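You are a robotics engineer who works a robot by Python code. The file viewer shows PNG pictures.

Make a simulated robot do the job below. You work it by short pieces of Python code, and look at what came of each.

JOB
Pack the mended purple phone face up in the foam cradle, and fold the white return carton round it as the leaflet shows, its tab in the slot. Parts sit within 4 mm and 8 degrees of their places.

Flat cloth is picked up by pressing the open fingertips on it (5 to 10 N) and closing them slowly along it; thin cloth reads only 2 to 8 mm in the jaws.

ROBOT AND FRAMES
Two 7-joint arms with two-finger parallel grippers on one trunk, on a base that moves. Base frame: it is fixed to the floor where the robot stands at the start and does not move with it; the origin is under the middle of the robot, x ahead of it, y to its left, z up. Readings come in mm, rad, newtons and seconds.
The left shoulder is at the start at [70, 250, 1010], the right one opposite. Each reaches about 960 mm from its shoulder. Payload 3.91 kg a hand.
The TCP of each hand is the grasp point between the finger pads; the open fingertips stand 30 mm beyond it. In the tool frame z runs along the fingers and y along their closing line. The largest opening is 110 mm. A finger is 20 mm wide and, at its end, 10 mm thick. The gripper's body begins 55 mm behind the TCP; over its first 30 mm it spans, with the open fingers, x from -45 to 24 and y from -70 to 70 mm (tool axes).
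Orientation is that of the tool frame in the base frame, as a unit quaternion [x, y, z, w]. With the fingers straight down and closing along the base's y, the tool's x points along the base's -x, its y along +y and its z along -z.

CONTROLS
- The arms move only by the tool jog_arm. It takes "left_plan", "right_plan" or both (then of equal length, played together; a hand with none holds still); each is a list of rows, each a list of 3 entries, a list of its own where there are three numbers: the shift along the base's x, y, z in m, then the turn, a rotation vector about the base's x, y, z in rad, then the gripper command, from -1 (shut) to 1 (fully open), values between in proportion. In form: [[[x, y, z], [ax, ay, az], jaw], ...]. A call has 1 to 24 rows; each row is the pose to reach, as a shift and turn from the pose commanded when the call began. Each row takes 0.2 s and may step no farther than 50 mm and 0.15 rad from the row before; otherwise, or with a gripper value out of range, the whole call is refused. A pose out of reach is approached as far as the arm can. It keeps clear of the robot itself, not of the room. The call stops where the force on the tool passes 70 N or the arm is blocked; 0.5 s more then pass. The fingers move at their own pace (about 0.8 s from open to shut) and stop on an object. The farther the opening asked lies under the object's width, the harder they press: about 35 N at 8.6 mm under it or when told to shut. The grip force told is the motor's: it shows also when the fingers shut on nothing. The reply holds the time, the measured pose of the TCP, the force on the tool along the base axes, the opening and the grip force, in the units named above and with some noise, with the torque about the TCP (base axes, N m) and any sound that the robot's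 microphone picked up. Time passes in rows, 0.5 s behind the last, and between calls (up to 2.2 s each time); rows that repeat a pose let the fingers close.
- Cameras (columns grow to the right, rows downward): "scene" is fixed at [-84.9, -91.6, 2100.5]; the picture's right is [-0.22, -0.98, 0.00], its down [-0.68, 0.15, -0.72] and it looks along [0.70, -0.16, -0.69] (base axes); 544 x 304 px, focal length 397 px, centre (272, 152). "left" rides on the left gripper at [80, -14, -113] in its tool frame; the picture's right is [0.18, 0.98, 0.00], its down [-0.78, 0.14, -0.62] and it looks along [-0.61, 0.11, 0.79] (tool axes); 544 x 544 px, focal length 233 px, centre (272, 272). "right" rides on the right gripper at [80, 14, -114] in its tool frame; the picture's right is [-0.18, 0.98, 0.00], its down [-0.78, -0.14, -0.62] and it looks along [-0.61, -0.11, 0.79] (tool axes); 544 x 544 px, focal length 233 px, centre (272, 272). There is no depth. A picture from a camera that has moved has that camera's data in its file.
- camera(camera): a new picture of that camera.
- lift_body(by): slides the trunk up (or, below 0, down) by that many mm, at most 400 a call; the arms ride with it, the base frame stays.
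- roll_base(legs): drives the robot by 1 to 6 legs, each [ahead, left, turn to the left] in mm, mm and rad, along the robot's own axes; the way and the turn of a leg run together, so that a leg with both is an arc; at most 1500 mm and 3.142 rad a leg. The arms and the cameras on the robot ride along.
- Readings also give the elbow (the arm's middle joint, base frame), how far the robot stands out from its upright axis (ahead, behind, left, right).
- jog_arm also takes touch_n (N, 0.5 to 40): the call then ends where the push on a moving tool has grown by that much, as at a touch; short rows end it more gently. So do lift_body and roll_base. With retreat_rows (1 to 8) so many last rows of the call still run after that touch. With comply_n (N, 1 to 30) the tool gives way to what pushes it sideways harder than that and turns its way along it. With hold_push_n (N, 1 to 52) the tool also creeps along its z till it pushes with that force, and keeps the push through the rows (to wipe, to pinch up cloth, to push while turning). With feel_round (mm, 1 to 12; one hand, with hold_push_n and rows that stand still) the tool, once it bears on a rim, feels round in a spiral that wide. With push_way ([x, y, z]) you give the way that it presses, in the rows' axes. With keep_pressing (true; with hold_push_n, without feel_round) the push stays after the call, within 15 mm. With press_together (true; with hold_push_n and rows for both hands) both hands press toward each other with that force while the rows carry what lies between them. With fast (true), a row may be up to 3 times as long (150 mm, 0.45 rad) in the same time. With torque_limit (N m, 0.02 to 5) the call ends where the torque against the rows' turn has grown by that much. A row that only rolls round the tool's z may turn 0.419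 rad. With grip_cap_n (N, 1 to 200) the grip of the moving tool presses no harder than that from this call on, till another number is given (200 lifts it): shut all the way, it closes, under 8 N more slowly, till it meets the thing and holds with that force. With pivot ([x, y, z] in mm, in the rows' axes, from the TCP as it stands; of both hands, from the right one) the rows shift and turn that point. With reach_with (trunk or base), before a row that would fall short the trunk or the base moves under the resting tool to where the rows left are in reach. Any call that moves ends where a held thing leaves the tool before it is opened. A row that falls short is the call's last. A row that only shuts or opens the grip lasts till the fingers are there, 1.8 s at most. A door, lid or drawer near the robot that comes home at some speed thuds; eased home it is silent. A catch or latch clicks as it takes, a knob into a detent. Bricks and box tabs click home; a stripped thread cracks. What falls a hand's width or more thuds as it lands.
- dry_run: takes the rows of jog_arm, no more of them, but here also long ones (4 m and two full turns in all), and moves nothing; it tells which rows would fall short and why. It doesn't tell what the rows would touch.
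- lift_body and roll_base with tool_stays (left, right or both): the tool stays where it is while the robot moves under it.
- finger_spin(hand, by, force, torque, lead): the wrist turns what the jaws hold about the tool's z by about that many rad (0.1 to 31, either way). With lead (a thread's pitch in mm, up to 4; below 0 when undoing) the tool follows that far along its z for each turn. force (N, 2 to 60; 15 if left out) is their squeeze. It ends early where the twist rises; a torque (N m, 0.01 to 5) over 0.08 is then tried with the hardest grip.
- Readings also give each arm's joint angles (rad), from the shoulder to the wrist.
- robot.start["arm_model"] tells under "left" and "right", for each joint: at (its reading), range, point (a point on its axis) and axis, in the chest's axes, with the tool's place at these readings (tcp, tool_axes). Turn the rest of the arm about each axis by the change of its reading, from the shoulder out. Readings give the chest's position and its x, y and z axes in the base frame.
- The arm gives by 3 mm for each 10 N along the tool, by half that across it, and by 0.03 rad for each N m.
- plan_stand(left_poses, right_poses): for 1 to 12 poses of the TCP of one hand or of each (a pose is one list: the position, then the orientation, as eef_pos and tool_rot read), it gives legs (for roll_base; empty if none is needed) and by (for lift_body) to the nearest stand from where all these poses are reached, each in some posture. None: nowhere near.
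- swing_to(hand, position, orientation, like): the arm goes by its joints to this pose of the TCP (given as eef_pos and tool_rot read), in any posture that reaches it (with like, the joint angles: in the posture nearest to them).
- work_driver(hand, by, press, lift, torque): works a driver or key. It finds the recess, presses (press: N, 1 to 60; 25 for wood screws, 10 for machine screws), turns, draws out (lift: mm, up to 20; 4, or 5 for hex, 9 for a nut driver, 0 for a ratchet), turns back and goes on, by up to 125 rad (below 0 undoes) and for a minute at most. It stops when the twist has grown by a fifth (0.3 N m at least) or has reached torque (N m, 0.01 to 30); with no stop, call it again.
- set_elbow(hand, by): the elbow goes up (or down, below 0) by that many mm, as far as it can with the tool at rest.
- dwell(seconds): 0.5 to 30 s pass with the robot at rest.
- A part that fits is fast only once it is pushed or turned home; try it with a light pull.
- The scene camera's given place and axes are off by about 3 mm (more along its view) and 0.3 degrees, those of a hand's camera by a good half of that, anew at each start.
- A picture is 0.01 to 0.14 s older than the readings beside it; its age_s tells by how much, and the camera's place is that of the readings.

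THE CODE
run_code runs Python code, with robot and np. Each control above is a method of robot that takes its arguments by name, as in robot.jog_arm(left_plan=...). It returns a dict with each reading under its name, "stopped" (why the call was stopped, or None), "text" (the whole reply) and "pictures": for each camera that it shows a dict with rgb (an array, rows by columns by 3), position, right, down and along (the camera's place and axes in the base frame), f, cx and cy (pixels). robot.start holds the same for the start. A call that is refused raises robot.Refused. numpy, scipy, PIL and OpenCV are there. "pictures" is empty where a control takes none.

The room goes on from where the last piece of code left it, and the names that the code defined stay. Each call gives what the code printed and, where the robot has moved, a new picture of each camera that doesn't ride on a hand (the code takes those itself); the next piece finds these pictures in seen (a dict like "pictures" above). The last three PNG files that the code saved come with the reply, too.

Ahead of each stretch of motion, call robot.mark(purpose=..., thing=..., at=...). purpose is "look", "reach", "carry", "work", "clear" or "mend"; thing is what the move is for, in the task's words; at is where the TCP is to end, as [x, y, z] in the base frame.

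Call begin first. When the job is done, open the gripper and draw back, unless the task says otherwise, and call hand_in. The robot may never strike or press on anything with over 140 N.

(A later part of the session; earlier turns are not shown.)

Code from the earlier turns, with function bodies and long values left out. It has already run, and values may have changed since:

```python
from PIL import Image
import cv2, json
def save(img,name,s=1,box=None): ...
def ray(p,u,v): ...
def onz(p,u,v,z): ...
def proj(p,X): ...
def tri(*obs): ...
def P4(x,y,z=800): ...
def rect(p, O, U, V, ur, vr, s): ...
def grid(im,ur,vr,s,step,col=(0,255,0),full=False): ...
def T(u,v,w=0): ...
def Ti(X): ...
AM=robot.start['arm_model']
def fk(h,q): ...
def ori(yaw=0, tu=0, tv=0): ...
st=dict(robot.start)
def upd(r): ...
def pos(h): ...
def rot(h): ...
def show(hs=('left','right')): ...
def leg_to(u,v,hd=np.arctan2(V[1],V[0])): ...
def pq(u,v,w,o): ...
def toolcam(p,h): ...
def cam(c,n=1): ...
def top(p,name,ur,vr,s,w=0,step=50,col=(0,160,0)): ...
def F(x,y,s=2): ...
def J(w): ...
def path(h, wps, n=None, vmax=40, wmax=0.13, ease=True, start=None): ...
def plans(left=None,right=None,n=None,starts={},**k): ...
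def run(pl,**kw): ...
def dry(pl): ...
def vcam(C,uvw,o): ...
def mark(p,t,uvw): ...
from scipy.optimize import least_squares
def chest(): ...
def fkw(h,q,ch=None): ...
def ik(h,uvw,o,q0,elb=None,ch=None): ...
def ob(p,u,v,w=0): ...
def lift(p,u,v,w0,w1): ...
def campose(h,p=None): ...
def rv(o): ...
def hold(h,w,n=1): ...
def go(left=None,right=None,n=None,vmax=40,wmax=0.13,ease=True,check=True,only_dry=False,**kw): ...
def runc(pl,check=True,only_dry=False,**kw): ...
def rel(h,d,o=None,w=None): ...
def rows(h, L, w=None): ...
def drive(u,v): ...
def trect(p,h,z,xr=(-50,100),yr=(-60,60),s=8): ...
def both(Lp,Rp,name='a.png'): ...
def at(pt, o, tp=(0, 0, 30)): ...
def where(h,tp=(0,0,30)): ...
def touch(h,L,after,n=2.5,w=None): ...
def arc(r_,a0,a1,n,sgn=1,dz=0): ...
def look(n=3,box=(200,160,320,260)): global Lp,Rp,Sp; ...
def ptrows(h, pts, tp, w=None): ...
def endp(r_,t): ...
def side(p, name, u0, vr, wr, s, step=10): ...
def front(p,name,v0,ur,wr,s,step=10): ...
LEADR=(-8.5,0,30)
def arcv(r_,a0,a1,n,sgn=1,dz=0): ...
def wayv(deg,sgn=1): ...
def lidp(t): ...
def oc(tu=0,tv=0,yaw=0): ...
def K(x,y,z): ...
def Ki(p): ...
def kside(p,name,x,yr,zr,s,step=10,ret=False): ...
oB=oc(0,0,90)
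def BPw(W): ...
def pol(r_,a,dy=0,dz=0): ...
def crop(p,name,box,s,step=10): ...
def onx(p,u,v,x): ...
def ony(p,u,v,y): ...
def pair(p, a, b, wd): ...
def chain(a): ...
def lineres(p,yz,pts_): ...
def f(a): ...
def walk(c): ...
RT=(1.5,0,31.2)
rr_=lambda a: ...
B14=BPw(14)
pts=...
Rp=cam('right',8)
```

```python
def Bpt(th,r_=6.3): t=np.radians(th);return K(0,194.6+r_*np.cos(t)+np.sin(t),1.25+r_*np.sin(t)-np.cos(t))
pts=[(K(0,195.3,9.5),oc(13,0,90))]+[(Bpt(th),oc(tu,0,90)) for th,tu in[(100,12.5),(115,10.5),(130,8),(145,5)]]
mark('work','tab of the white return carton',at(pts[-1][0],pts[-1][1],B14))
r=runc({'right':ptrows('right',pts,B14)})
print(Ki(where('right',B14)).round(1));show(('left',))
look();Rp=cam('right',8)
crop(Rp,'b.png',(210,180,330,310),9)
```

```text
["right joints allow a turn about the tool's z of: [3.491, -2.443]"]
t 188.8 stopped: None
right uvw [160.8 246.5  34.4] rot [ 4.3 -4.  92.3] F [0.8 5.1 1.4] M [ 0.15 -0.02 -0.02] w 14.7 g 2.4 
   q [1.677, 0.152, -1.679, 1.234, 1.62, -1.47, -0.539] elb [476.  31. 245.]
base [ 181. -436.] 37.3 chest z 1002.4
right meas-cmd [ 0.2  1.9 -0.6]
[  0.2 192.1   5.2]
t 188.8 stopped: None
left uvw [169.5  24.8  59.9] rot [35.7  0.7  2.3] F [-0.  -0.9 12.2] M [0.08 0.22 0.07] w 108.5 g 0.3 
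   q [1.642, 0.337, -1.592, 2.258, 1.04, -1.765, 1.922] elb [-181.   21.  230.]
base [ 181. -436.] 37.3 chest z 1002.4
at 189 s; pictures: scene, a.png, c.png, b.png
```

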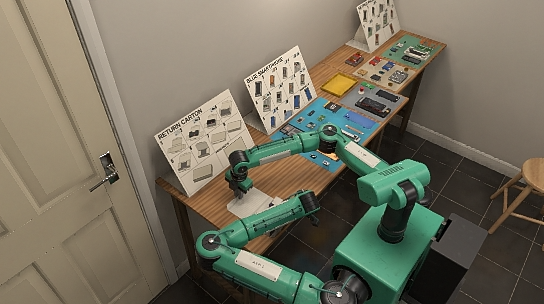

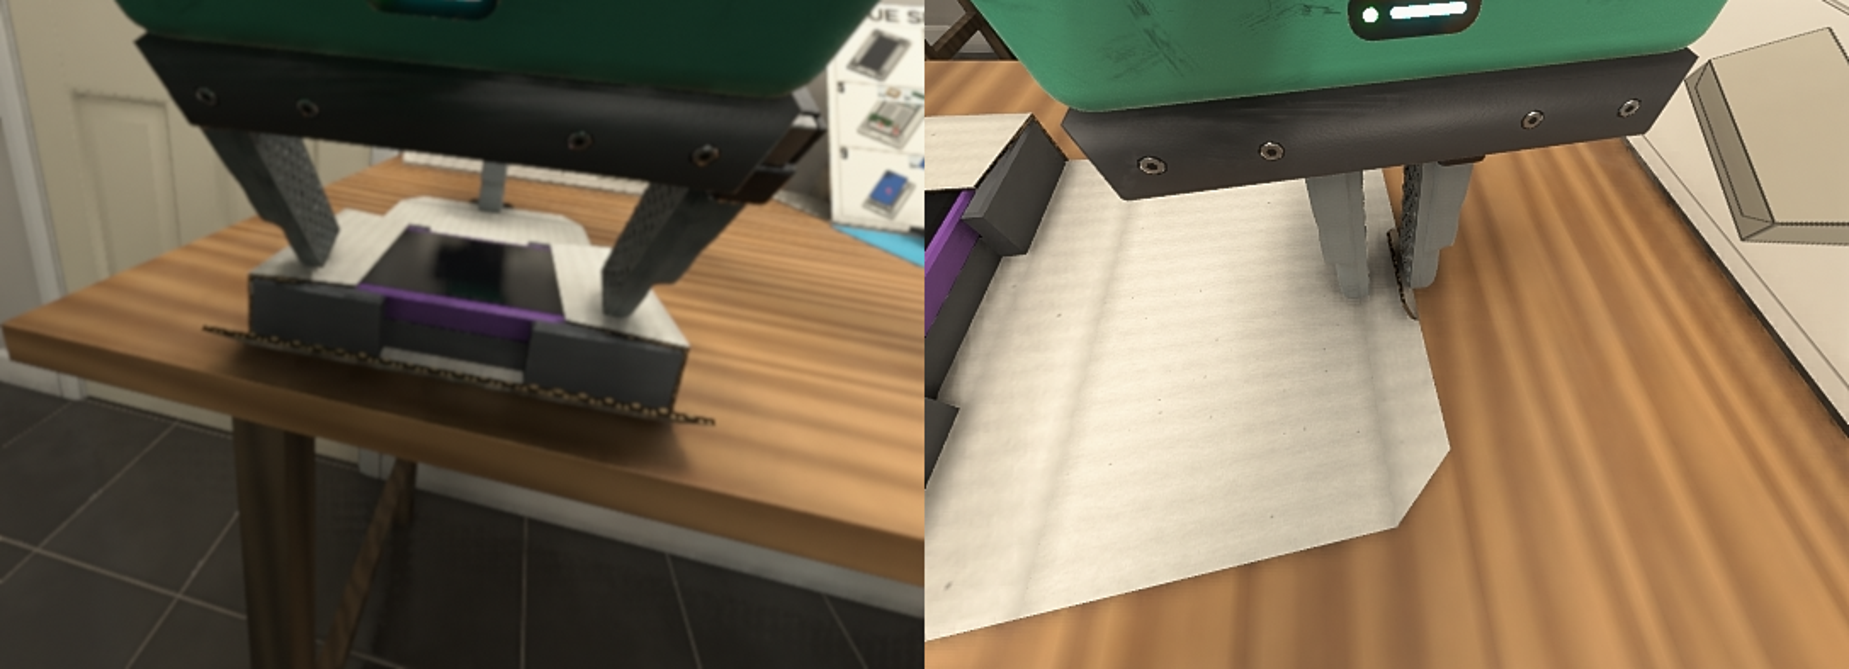

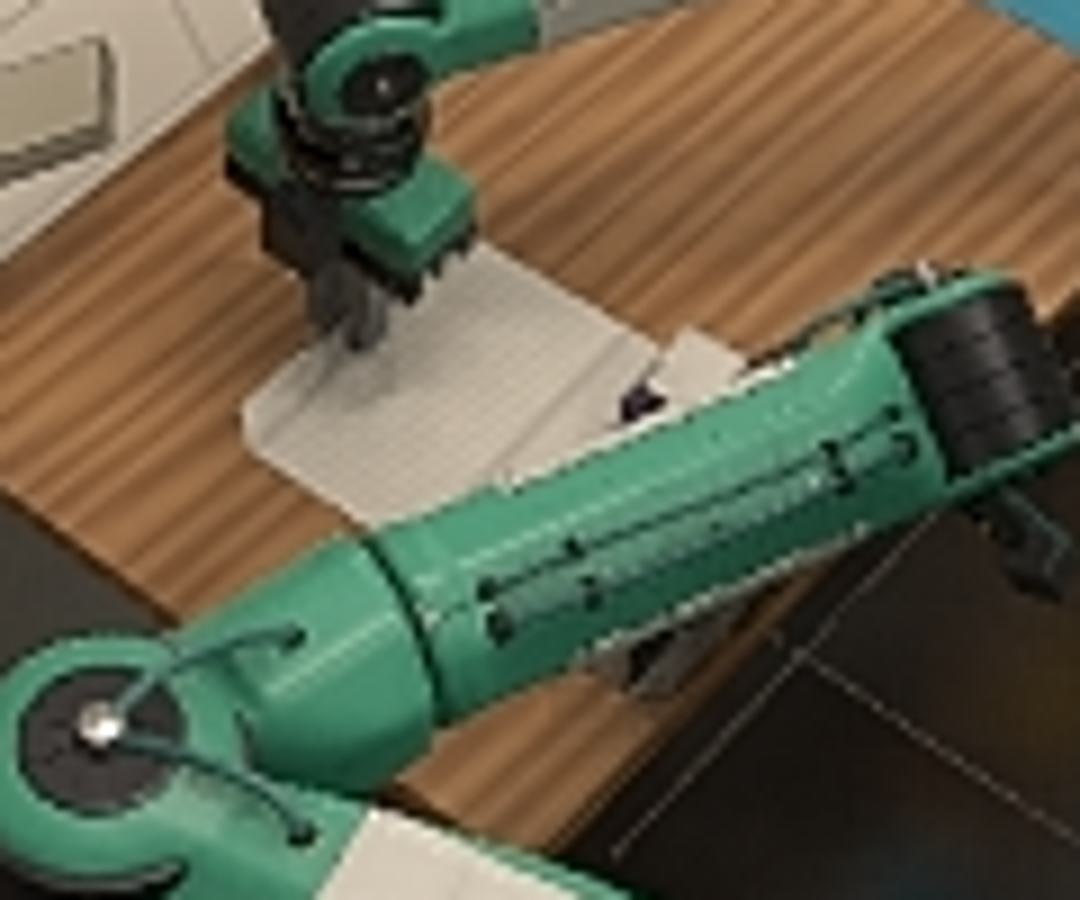

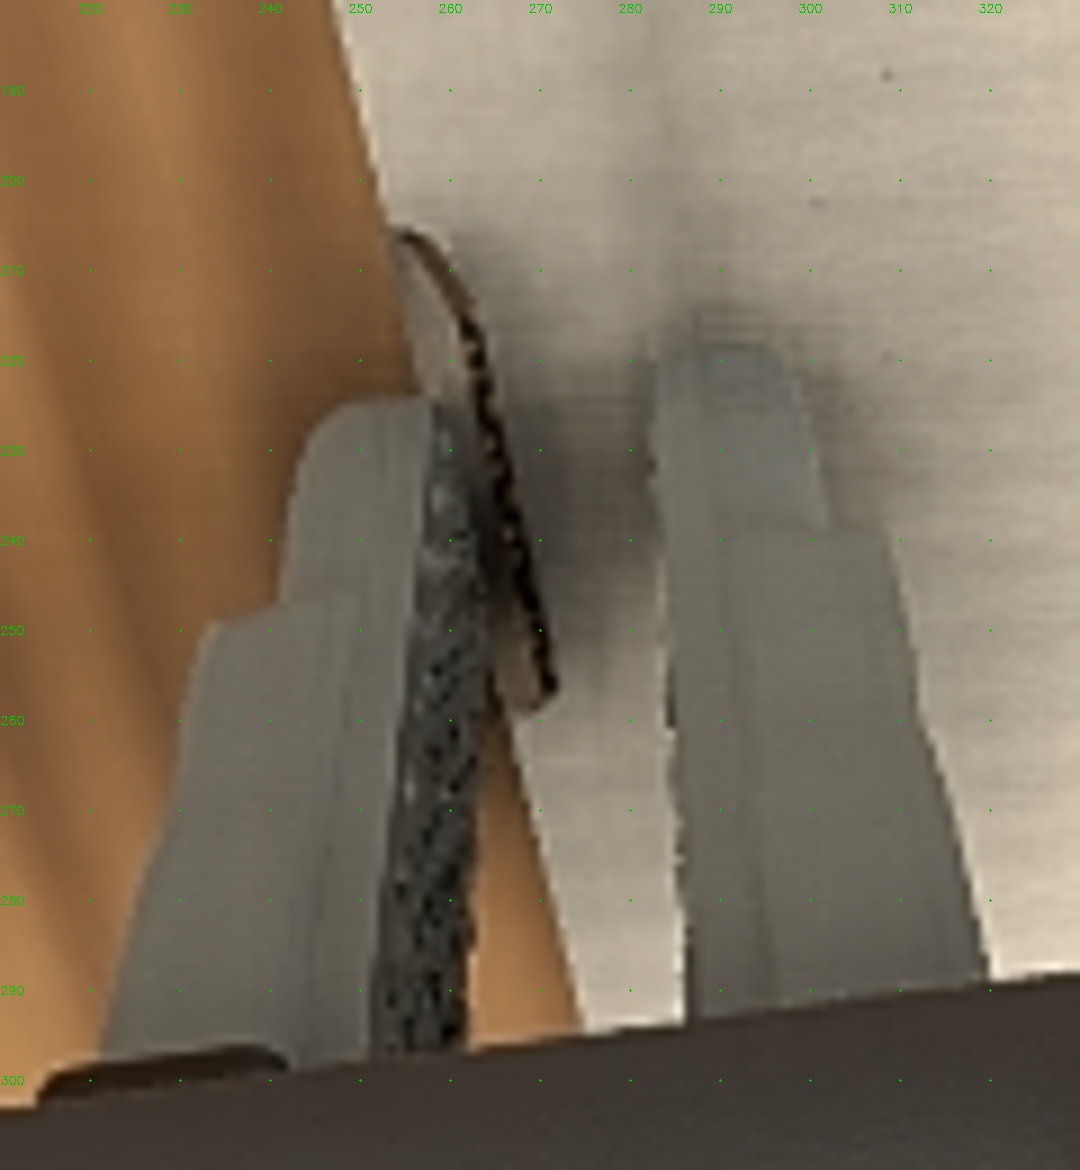

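```python
pts=[(K(0,188.3,5.1),oc(3,0,90)),(K(0,187,4.2),oc(1,0,90))]
mark('work','tab of the white return carton',at(pts[-1][0],pts[-1][1],B14))
r=runc({'right':ptrows('right',pts,B14)})
print(Ki(where('right',B14)).round(1));show(('left',))
Rp=cam('right',8)
crop(Rp,'b.png',(210,180,330,310),9)
```

```text
["right joints allow a turn about the tool's z of: [3.665, -2.269]"]
t 189.7 stopped: None
right uvw [159.6 244.4  32.2] rot [ 1.  -1.3 92.3] F [0.7 2.  2. ] M [ 0.08 -0.04  0.03] w 14.2 g 0.4 
   q [1.667, 0.131, -1.667, 1.182, 1.663, -1.518, -0.574] elb [468.  29. 240.]
base [ 181. -436.] 37.3 chest z 1002.4
right meas-cmd [-1.   0.7 -1.9]
[ -0.9 188.    2.4]
t 189.7 stopped: None
left uvw [169.5  24.8  59.9] rot [35.7  0.7  2.3] F [-0.1 -0.7 11.5] M [0.07 0.24 0.05] w 108.5 g 0.2 
   q [1.642, 0.337, -1.592, 2.258, 1.04, -1.765, 1.922] elb [-181.   21.  230.]
base [ 181. -436.] 37.3 chest z 1002.4
at 190 s; pictures: scene, b.png
```

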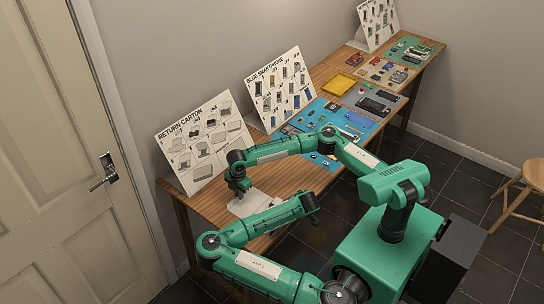

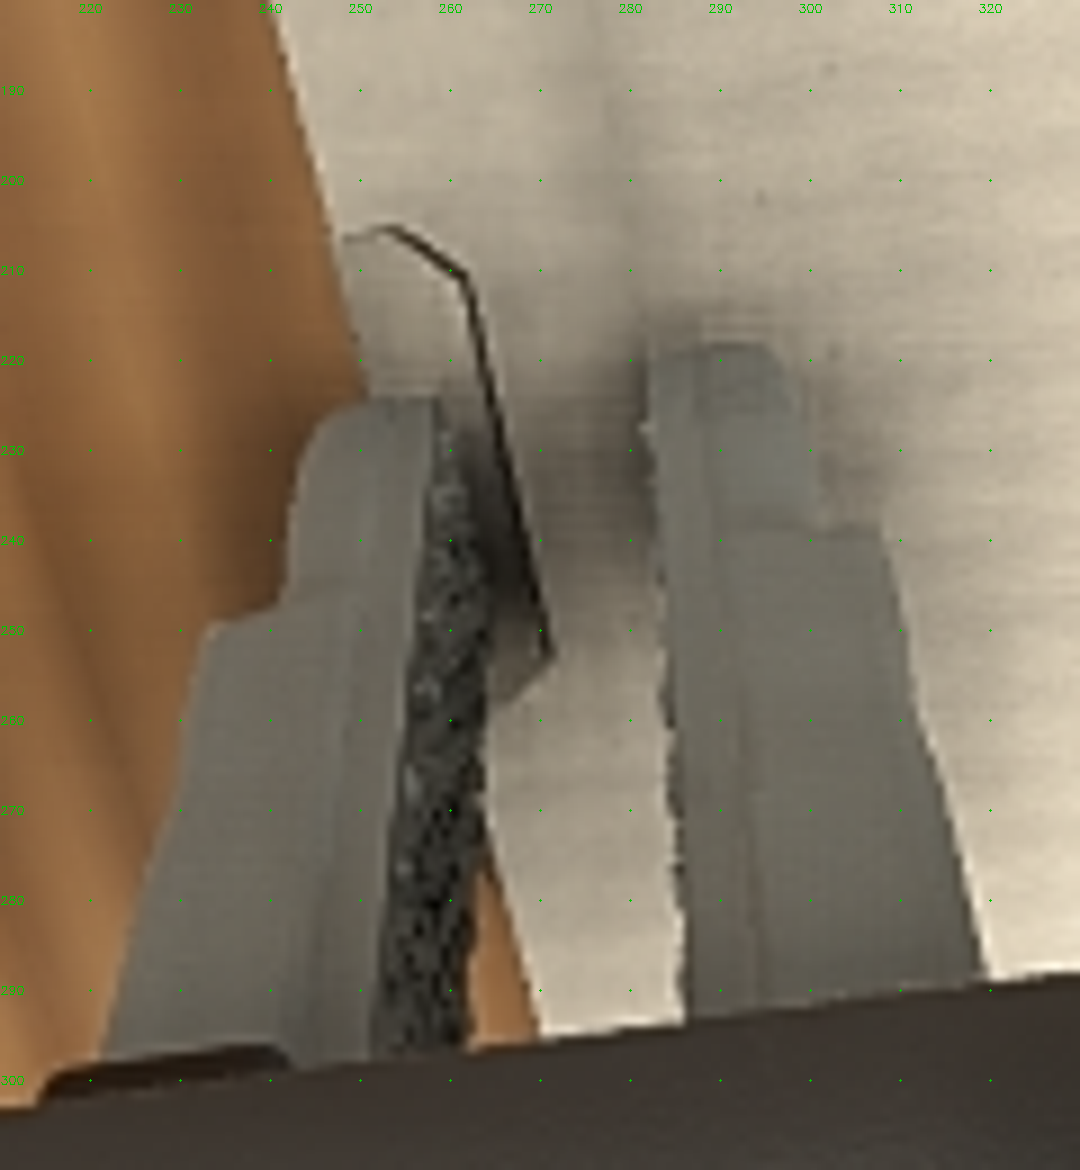

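```python
C0=(1.5,0,30)
pts=[(K(0,184,8),oB,18),(K(0,188,20),),(K(0,188,38),),(K(0,186,56),),(K(0,187,66),),(K(0,196,70),None,6),(K(0,206,68),None,0),(K(0,209,64),)]
mark('reach','lid of the white return carton',at(pts[-1][0],oB,C0))
r=runc({'right':ptrows('right',pts,C0)})
print(Ki(where('right',C0)).round(1));show(('left',))
look();Rp=cam('right',8)
crop(Rp,'b.png',(240,140,360,270),9)
```

```text
["right joints allow a turn about the tool's z of: [3.665, -2.269]"]
t 192.4 stopped: None
right uvw [158.8 273.4  94. ] rot [-0.   0.3 92.3] F [ 0.2 -0.5 -0.5] M [ 0.01 -0.02  0.01] w 0.0 g 26.8 
   q [1.726, 0.063, -1.623, 0.986, 1.723, -1.623, -0.695] elb [439.  30. 265.]
base [ 181. -436.] 37.3 chest z 1003.3
right meas-cmd [-0.7  0.2  0. ]
[ -0.8 209.2  64. ]
t 192.4 stopped: None
left uvw [169.4  24.8  59.9] rot [35.7  0.7  2.3] F [ 0.3 -0.7 12.8] M [0.05 0.24 0.03] w 108.4 g 0.2 
   q [1.641, 0.337, -1.593, 2.258, 1.038, -1.763, 1.922] elb [-181.   21.  230.]
base [ 181. -436.] 37.3 chest z 1003.3
at 192 s; pictures: scene, a.png, c.png, b.png
```

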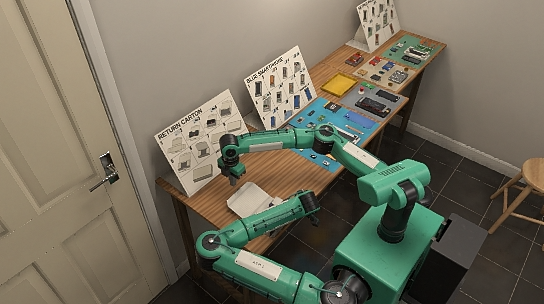

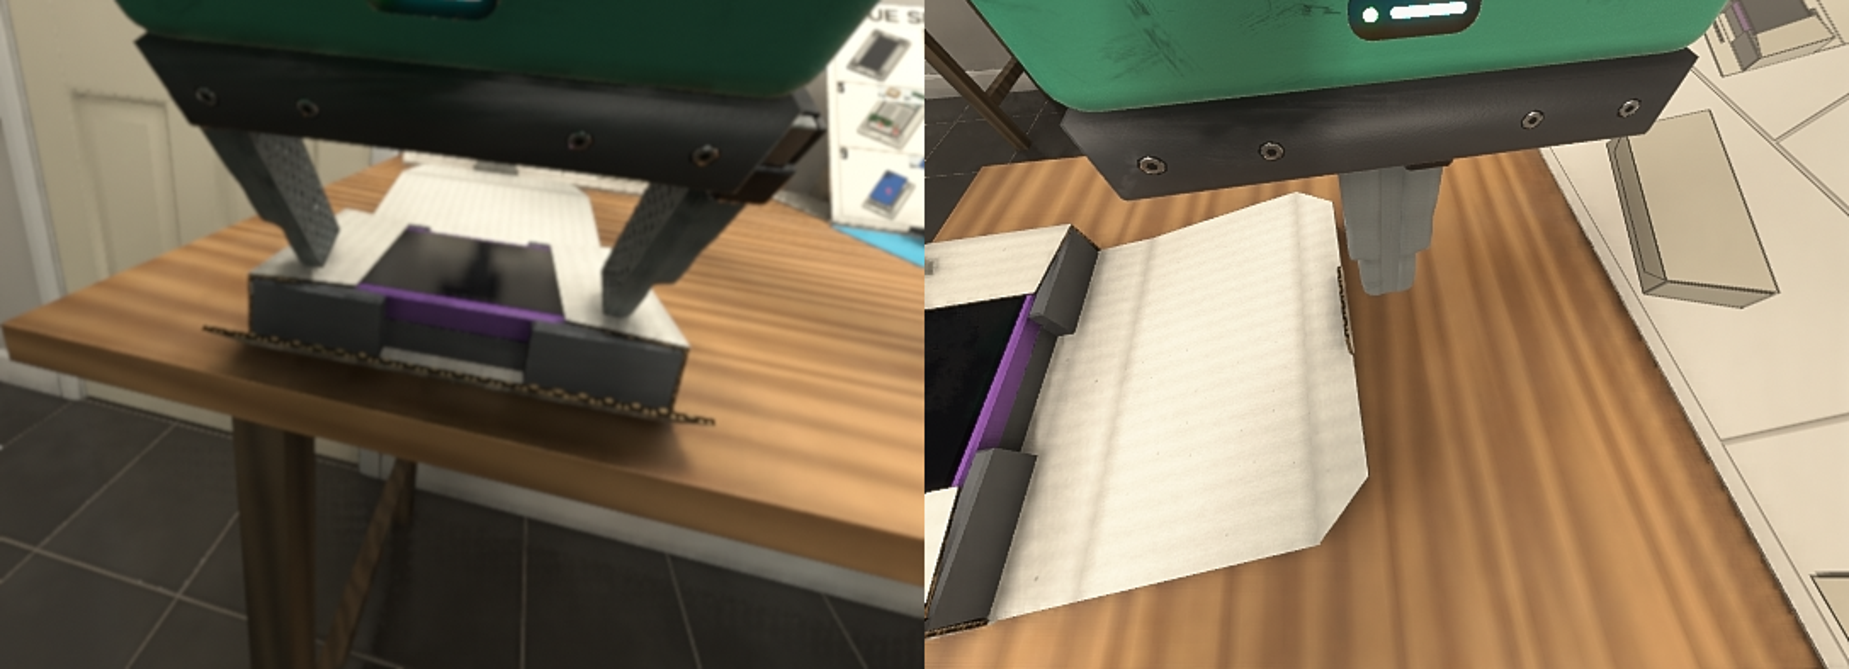

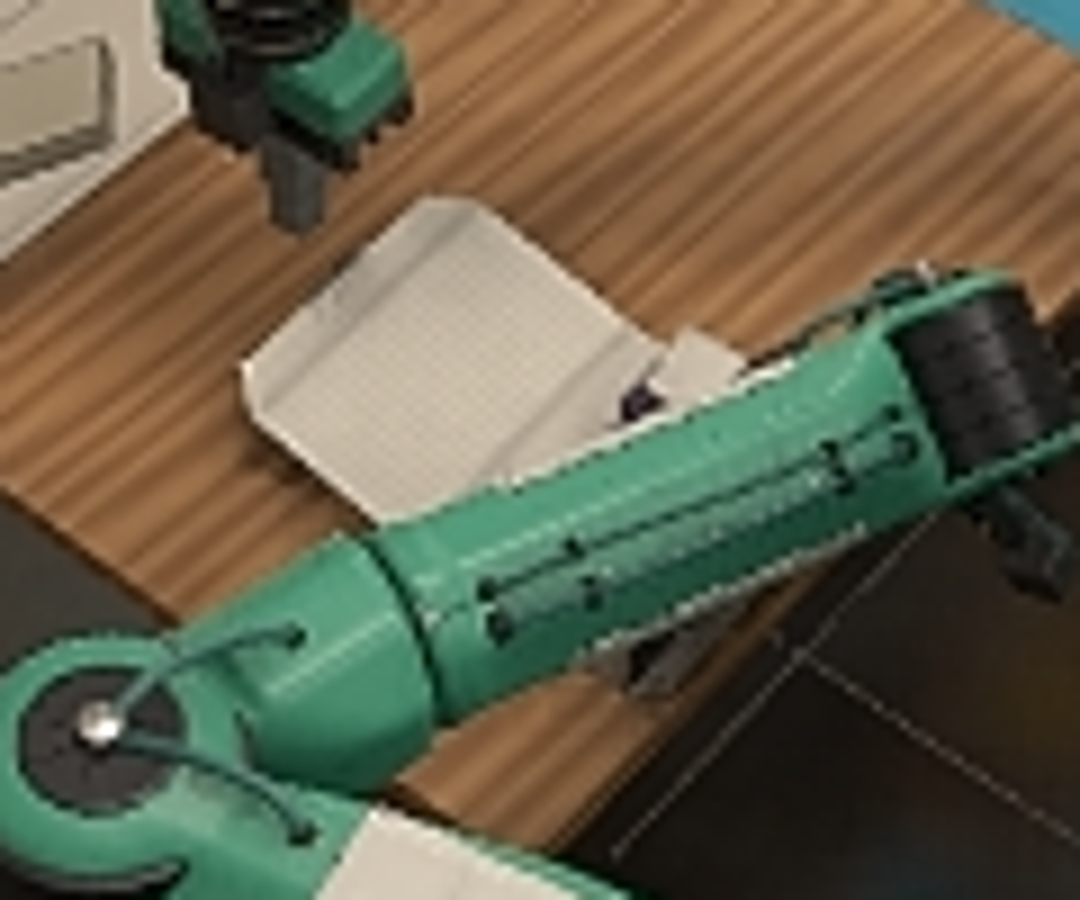

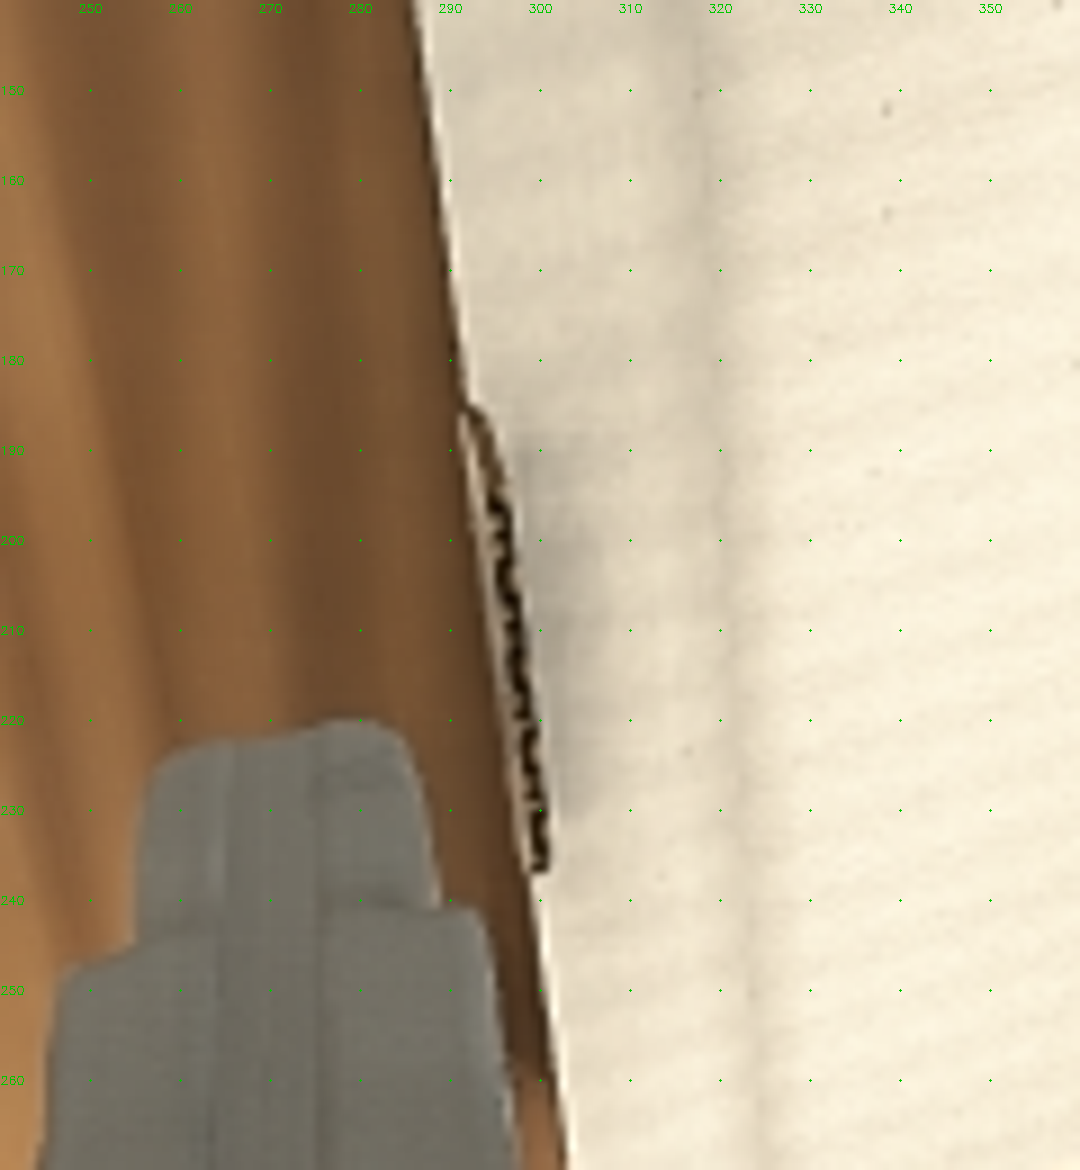

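```python
def tool_x(p,h,u,v,x):
    o,d=ray(p,u,v);o=rot(h).inv().apply(o-pos(h));d=rot(h).inv().apply(d);return (o+d*(x-o[0])/d[0]).round(1)
for uv in[(280,220),(285,222.5),(289,240.5),(293.5,241.5),(297.5,270),(262,222.5),(257,226),(254.5,245),(247,248),(244.5,270),(270,222)]: print(uv,tool_x(Rp,'right',*uv,11.5))
ua=lambda x,y:(544-(x-925)/1.7,544-150-y/1.7)
print('root',onx(Rp,291.5,185,21.25).round(1),onx(Rp,299,236.5,-21.25).round(1))
print('chamf',pair(Rp,ua(1368,476),ua(1332,201),135.6))
print('flap shoulder',pair(Rp,ua(1321,545),ua(1297,192),163.6))
print('lid crease',pair(Rp,ua(1078,601),ua(1153,238),163.6))
print('cam',Ki(Ti(np.array(Rp['position']))).round(1))
crop(Rp,'a.png',(270,10,544,300),4,20)
for t in(32,40,45,55):
    o=oc(0,-t,-90);p=at(K(-74,0,15),o,LEADR)
    for e in (None,150,300):
        q,res=ik('left',p,o,np.array(st['left_joint angles']),e);print(t,p.round(),q.round(2),round(res,2),fkw('left',q)[2][3].round())
print(AM['left']['range'])
```

```text
(280, 220) [11.5  8.9 30.4]
(285, 222.5) [11.5 12.1 25.4]
(289, 240.5) [11.5 13.4  1.6]
(293.5, 241.5) [11.5 15.9 -0.3]
(297.5, 270) [ 11.5  15.9 -27.1]
(262, 222.5) [11.5 -3.6 31.2]
(257, 226) [11.5 -6.8 27.1]
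(254.5, 245) [11.5 -7.1  2.6]
(247, 248) [ 11.5 -11.4   0.5]
(244.5, 270) [ 11.5 -10.9 -20.9]
(270, 222) [11.5  2.  29.9]
root [ 21.3 188.8  33.6] [-21.2 188.   36.5]
chamf (array([ 65.3, 188.2,  29.4]), array([-70.3, 187. ,  29.5]))
flap shoulder (array([ 82.1, 169.1,  28.5]), array([-81.5, 167. ,  28.8]))
lid crease (array([82.6, 75.6,  4.1]), array([-81. ,  74.2,   4.9]))
cam [ 78.3 193.8 209.9]
32 [72. 61. 36.] [ 1.25  0.86 -1.2   2.09  1.64 -1.25 -0.35] 0.0 [-358.  -96.  123.]
32 [72. 61. 36.] [ 1.36  0.88 -1.33  2.09  1.68 -1.18 -0.36] 0.0 [-363.  -95.  150.]
32 [72. 61. 36.] [ 1.95  0.83 -2.05  2.09  1.96 -0.77 -0.49] 0.0 [-351.  -94.  300.]
40 [69. 61. 33.] [ 1.14  0.9  -1.13  2.1   1.68 -1.15 -0.44] 0.0 [-371. -119.  102.]
40 [69. 61. 33.] [ 1.34  0.94 -1.37  2.1   1.76 -1.01 -0.46] 0.0 [-380. -115.  150.]
40 [69. 61. 33.] [ 1.98  0.87 -2.14  2.1   2.11 -0.62 -0.67] 0.0 [-362. -107.  300.]
45 [68. 61. 30.] [ 1.06  0.92 -1.06  2.1   1.71 -1.09 -0.5 ] 0.0 [-376. -133.   86.]
45 [68. 61. 30.] [ 1.33  0.98 -1.4   2.1   1.82 -0.91 -0.54] 0.0 [-389. -127.  150.]
45 [68. 61. 30.] [ 1.99  0.89 -2.2   2.1   2.26 -0.53 -0.83] 0.0 [-367. -113.  300.]
55 [66. 60. 25.] [ 0.83  0.91 -0.85  2.09  1.76 -1.04 -0.63] 0.0 [-375. -162.   38.]
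55 [66. 60. 25.] [ 1.32  1.03 -1.47  2.09  2.01 -0.73 -0.76] 0.0 [-402. -145.  150.]
55 [66. 60. 25.] [ 2.    0.9  -2.31  2.09  2.72 -0.41 -1.34] 0.0 [-372. -119.  300.]
[[-1.15192, 2.96706], [-0.40143, 2.56563], [-2.56563, 2.56563], [0.03491, 2.51327], [-2.86234, 2.86234], [-2.00713, 2.00713], [-3.00197, 3.00197]]
at 192 s; pictures: a.png
```

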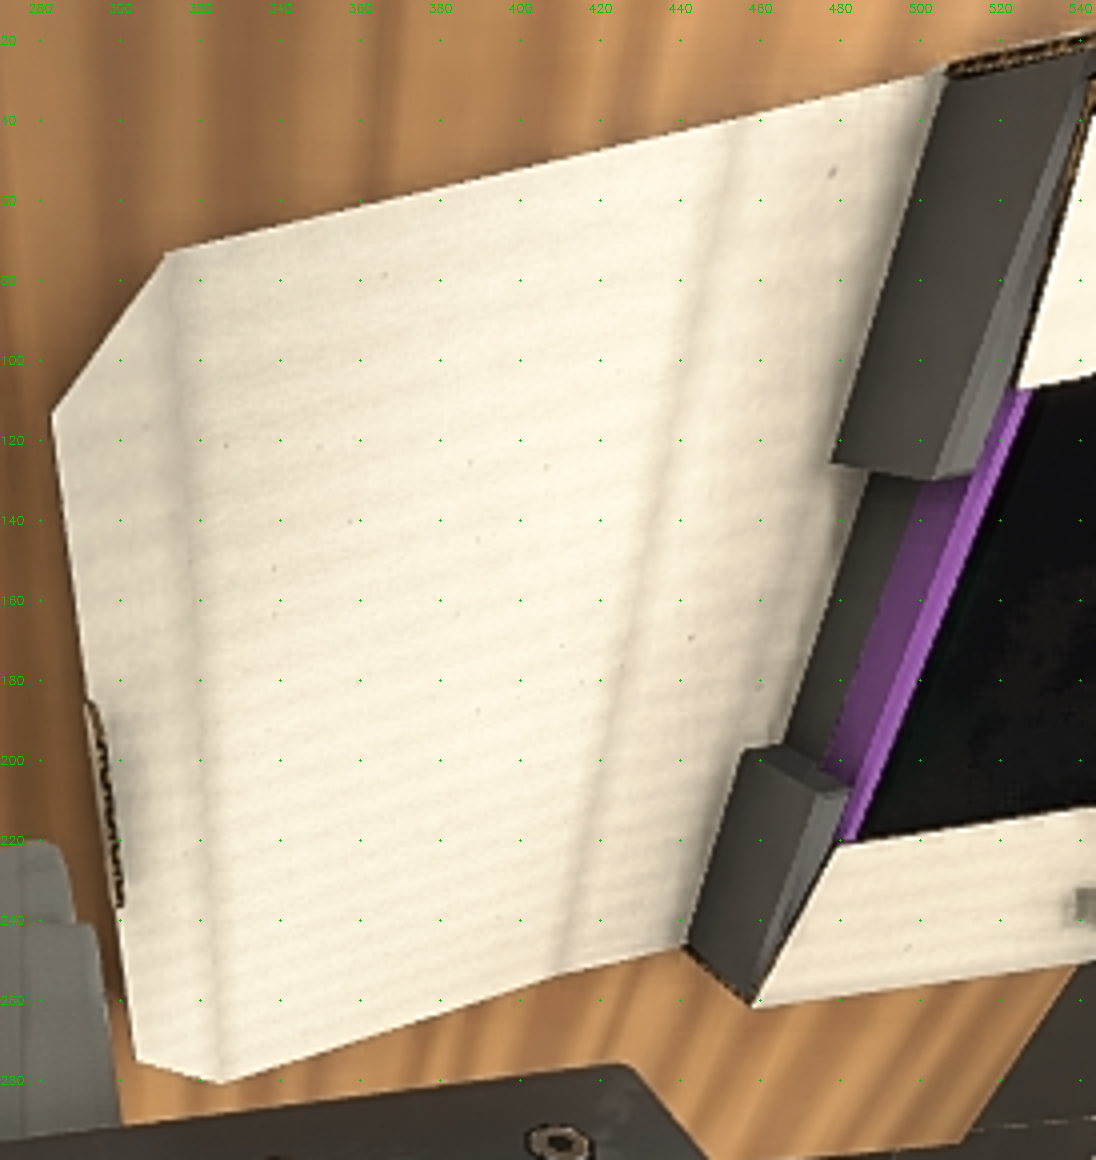

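```python
FO=(1.5,10,30)
rr_=lambda a:np.interp(a,[13,30,61,95],[148.7,147.2,142.5,137])
pts=[(K(0,197.5,48),oB,0),(K(0,195,26),),(K(0,193,16),),(K(0,191,16),)]
for a,ov,tu in [(15,18,0),(19,17,0),(24,16,0),(31,15,-1),(39,14,-3),(49,13,-6),(60,13,-9),(72,14,-12),(84,15,-14)]:
    pts.append((pol(rr_(a),a,-ov*np.tan(np.radians(-tu)),-ov),oc(tu,0,90)))
pts+=[(K(0,38,114),oc(-15,0,90)),(K(0,35,95),),(K(0,35,74),),(K(0,34,62),),(K(0,29,59),)]
mark('work','back wall and lid of the white return carton',at(pts[-1][0],oc(-15,0,90),FO))
r=runc({'right':ptrows('right',pts,FO)})
print(Ki(where('right',FO)).round(1));show(('left',))
look()
```

```text
["right joints allow a turn about the tool's z of: [3.84, -2.618]"]
t 196.4 stopped: None
right uvw [166.1 109.3  85.3] rot [-12.4  11.4  92. ] F [-0.2  0.9  1.4] M [-0.03  0.01  0.  ] w 0.0 g 27.4 
   q [1.7, 0.236, -1.573, 1.497, 1.939, -1.7, -0.335] elb [510.  23. 255.]
base [ 181. -436.] 37.3 chest z 1003.5
right meas-cmd [ 0.4 -1.4 -0.1]
[ 0.6 27.5 58.9]
t 196.4 stopped: None
left uvw [169.3  24.8  59.9] rot [35.7  0.7  2.3] F [-0.1 -1.6 12.4] M [0.08 0.24 0.03] w 108.4 g 0.3 
   q [1.641, 0.339, -1.595, 2.258, 1.037, -1.763, 1.922] elb [-181.   21.  230.]
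base [ 181. -436.] 37.3 chest z 1003.5
at 196 s; pictures: scene, a.png, c.png
```

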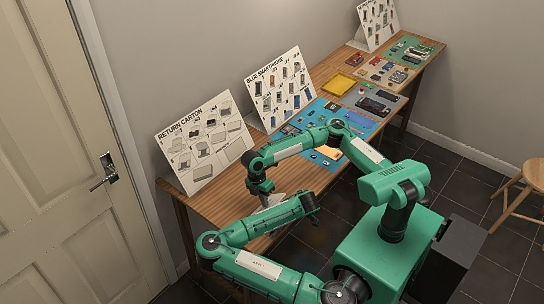

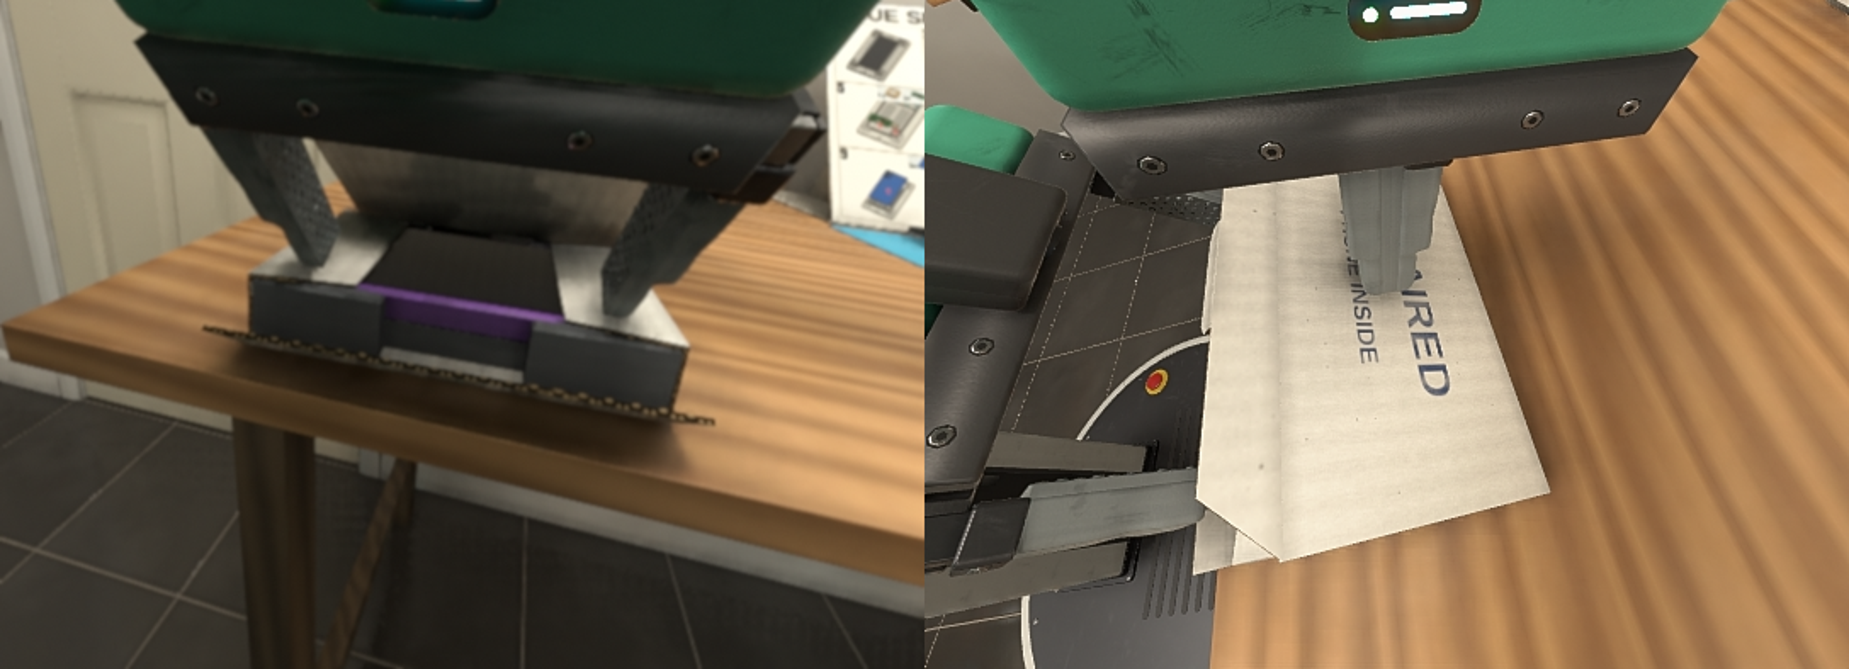

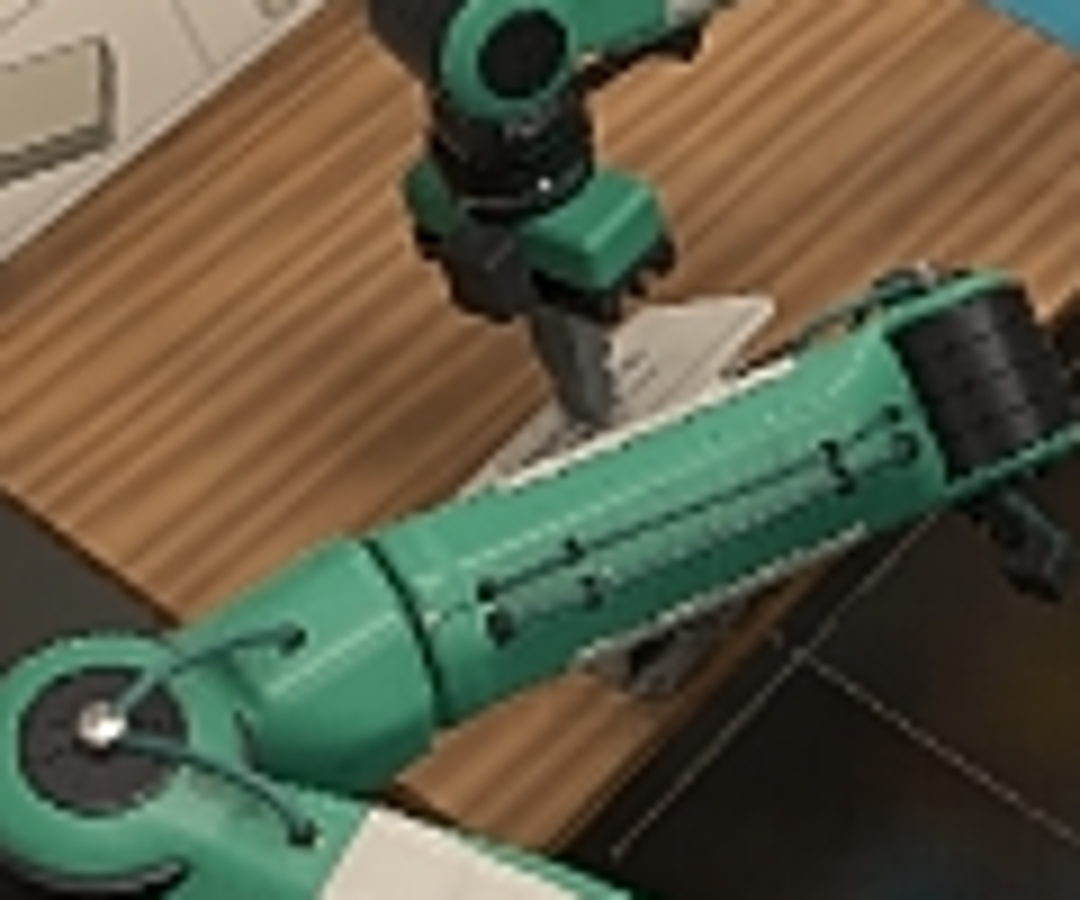

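```python
def fixR(p):
    # correct the right camera's mounting bias (fingers' middle appears at tool y=+2.4)
    p=dict(p);p['position']=np.array(p['position'])+rot('right').apply([0,-2.0,0]);return p
Rp=fixR(cam('right',8))
print('cam',Ki(Ti(np.array(Rp['position']))).round(1))
crop(Rp,'a.png',(150,30,440,310),4,20)
def wire(p,a,name,box,s,fw=41,y0=46.2):
    P=chain(a)+[y0-46.2,0]
    im=np.array(Image.fromarray(p['rgb'][box[1]:box[3],box[0]:box[2]]).resize(((box[2]-box[0])*s,(box[3]-box[1])*s),Image.BICUBIC))
    def L(A,B,c=(255,0,0)):
        q=[(proj(p,T(*K(*X)))-box[:2])*s for X in(A,B)];cv2.line(im,tuple(q[0].round().astype(int).tolist()),tuple(q[1].round().astype(int).tolist()),c,1,cv2.LINE_AA)
    hw=[81.8,81.8,81.8,67.8]
    for i in range(4):
        L((-hw[i],*P[i]),(hw[i],*P[i]))
        if i:
            for sg in(-1,1): L((sg*hw[i-1],*P[i-1]),(sg*hw[i],*P[i]))
    L((-17,*P[4]),(17,*P[4]))
    f=np.array([-46.2-29.3*np.cos(np.radians(fw)),1.2+29.3*np.sin(np.radians(fw))])
    L((-81.8,*f),(81.8,*f),(0,0,255));L((-81.8,-46.2,1.2),(81.8,-46.2,1.2),(0,0,255))
    for sg in(-1,1): L((sg*81.8,-46.2,1.2),(sg*81.8,*f),(0,0,255));L((sg*81.8,-46.2,1.2),(sg*81.8,46.2,1.2),(0,0,255))
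    save(im,name)
wire(Rp,[70,135,140,223],'b.png',(150,30,440,310),4)
```

```text
cam [ 77.6  62.2 199.5]
at 196 s; pictures: a.png, b.png
```

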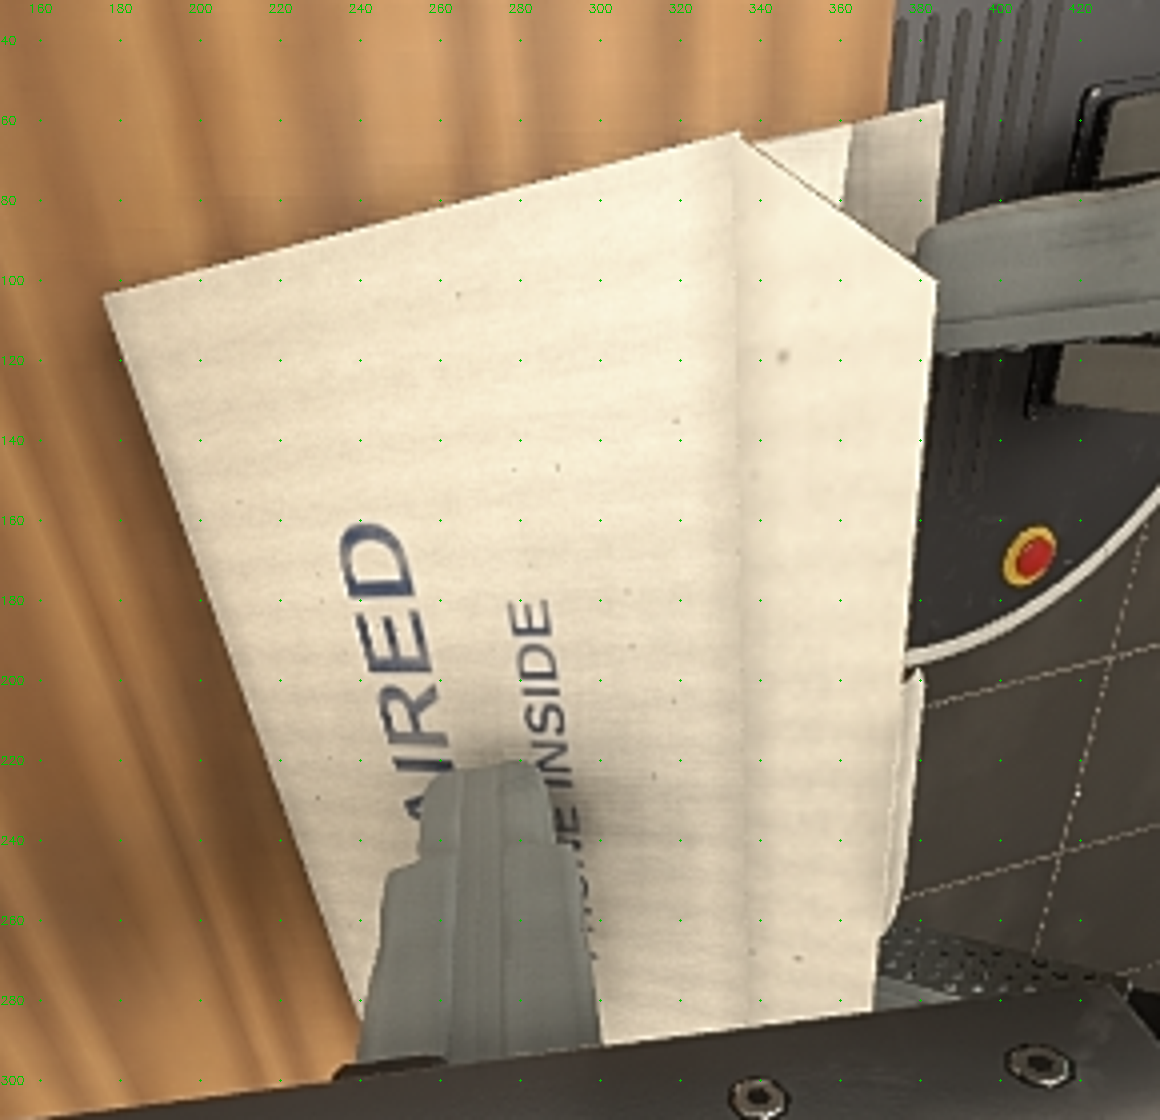

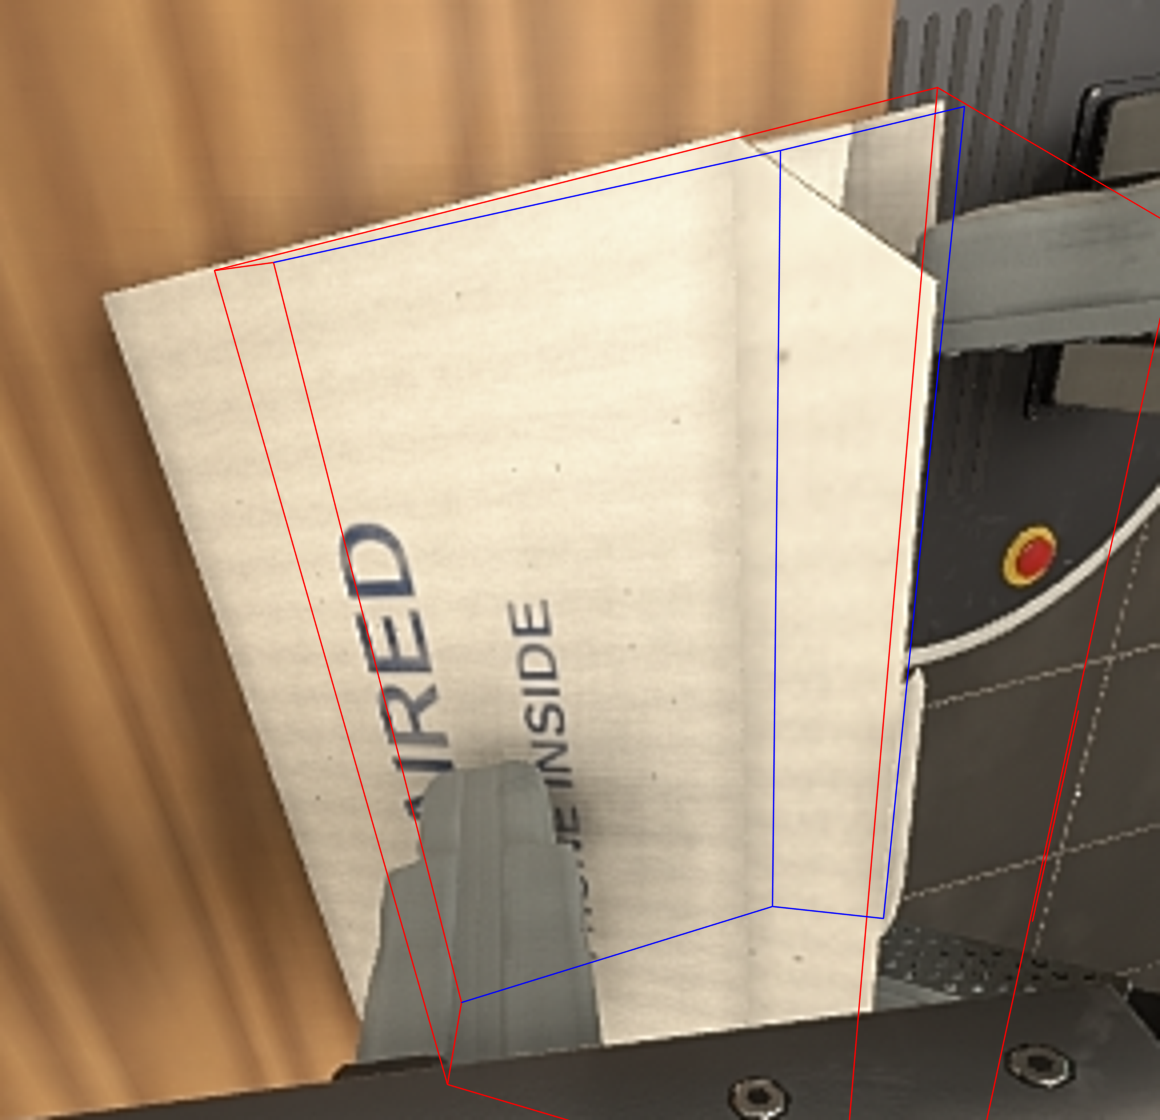

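```python
def f(x):
    a=[x[0],x[1],x[2],x[2]+x[3]];P=chain(a)+[x[4],0]
    off=lambda i,t:P[i]-0.75*np.array([-np.sin(np.radians(t)),np.cos(np.radians(t))])
    return np.r_[lineres(Rp,off(1,90),[(176,104),(240,285)]),lineres(Rp,off(2,a[1]),[(333.5,64),(335.5,200),(337,286)]),lineres(Rp,off(3,a[2]),[(383,100),(375,197),(367.5,282)]),lineres(Rp,off(4,a[3]),[(381.5,203),(375.5,255)]),(x[4]-1.5)*0.5,
      np.cross(np.r_[np.array([28.5,60])-P[1],0],np.r_[(P[2]-P[1])/94,0])[2]-0.75]
s=least_squares(f,[15,135,140,83,1]);print(s.x.round(1),s.fun.round(1));x=s.x
print(chain([x[0],x[1],x[2],x[2]+x[3]]).round(1))
print(onx(Rp,386,55,81.8),ony(Rp,386,55,-66))
```

```text
[ 35.  137.6 124.7  93.8   0.8] [-0.3  0.7 -0.4  0.   0.6 -0.7  0.3  0.7  0.1 -0.1 -0.3 -0.1]
[[ 46.2   1.2]
 [ 71.6  19. ]
 [  2.1  82.3]
 [-10.1 100. ]
 [-17.7  94. ]]
[ 81.8   -33.585  64.124] [ 83.209 -66.     18.319]
at 196 s; pictures: none, as the robot has not moved
```

```python
def lidpt(b,l,d,x=0,off=0.0):
    b,l=np.radians([b,l]);return K(x,47+31*np.cos(b)+d*np.cos(l)+off*np.sin(l),1.2+31*np.sin(b)+d*np.sin(l)-off*np.cos(l))
o15=oc(-15,0,90)
pts=[(K(0,42,58),o15),(K(0,62,50),),(K(0,71,39),),(K(0,70,37),)]+[(lidpt(b,l,18),) for b,l in[(47,107),(57,121),(66,132),(72,140),(74,143)]]
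mark('work','back wall of the white return carton',at(pts[-1][0],o15,FO))
r=runc({'right':ptrows('right',pts,FO)})
print(Ki(where('right',FO)).round(1));show(('left',))
look();Rp=fixR(cam('right',6));wire(Rp,[74,143,143,228],'b.png',(150,30,470,310),4,y0=47)
```

```text
["right joints allow a turn about the tool's z of: [3.84, -2.618]"]
t 198.5 stopped: None
right uvw [165.5 121.6  68.2] rot [-12.   11.2  91.7] F [1.2 1.9 0. ] M [ 0.07 -0.07  0.05] w 0.0 g 27.5 
   q [1.681, 0.229, -1.59, 1.466, 1.913, -1.682, -0.365] elb [502.  24. 246.]
base [ 181. -436.] 37.3 chest z 1003.1
right meas-cmd [ 0.2 -1.3 -0. ]
[ 0.3 40.  41.7]
t 198.5 stopped: None
left uvw [169.3  24.8  59.8] rot [35.5  0.6  2.1] F [-0.4 -1.3 11.3] M [0.09 0.22 0.03] w 108.4 g 0.1 
   q [1.641, 0.339, -1.593, 2.258, 1.038, -1.763, 1.92] elb [-181.   21.  230.]
base [ 181. -436.] 37.3 chest z 1003.1
at 199 s; pictures: scene, a.png, c.png, b.png
```

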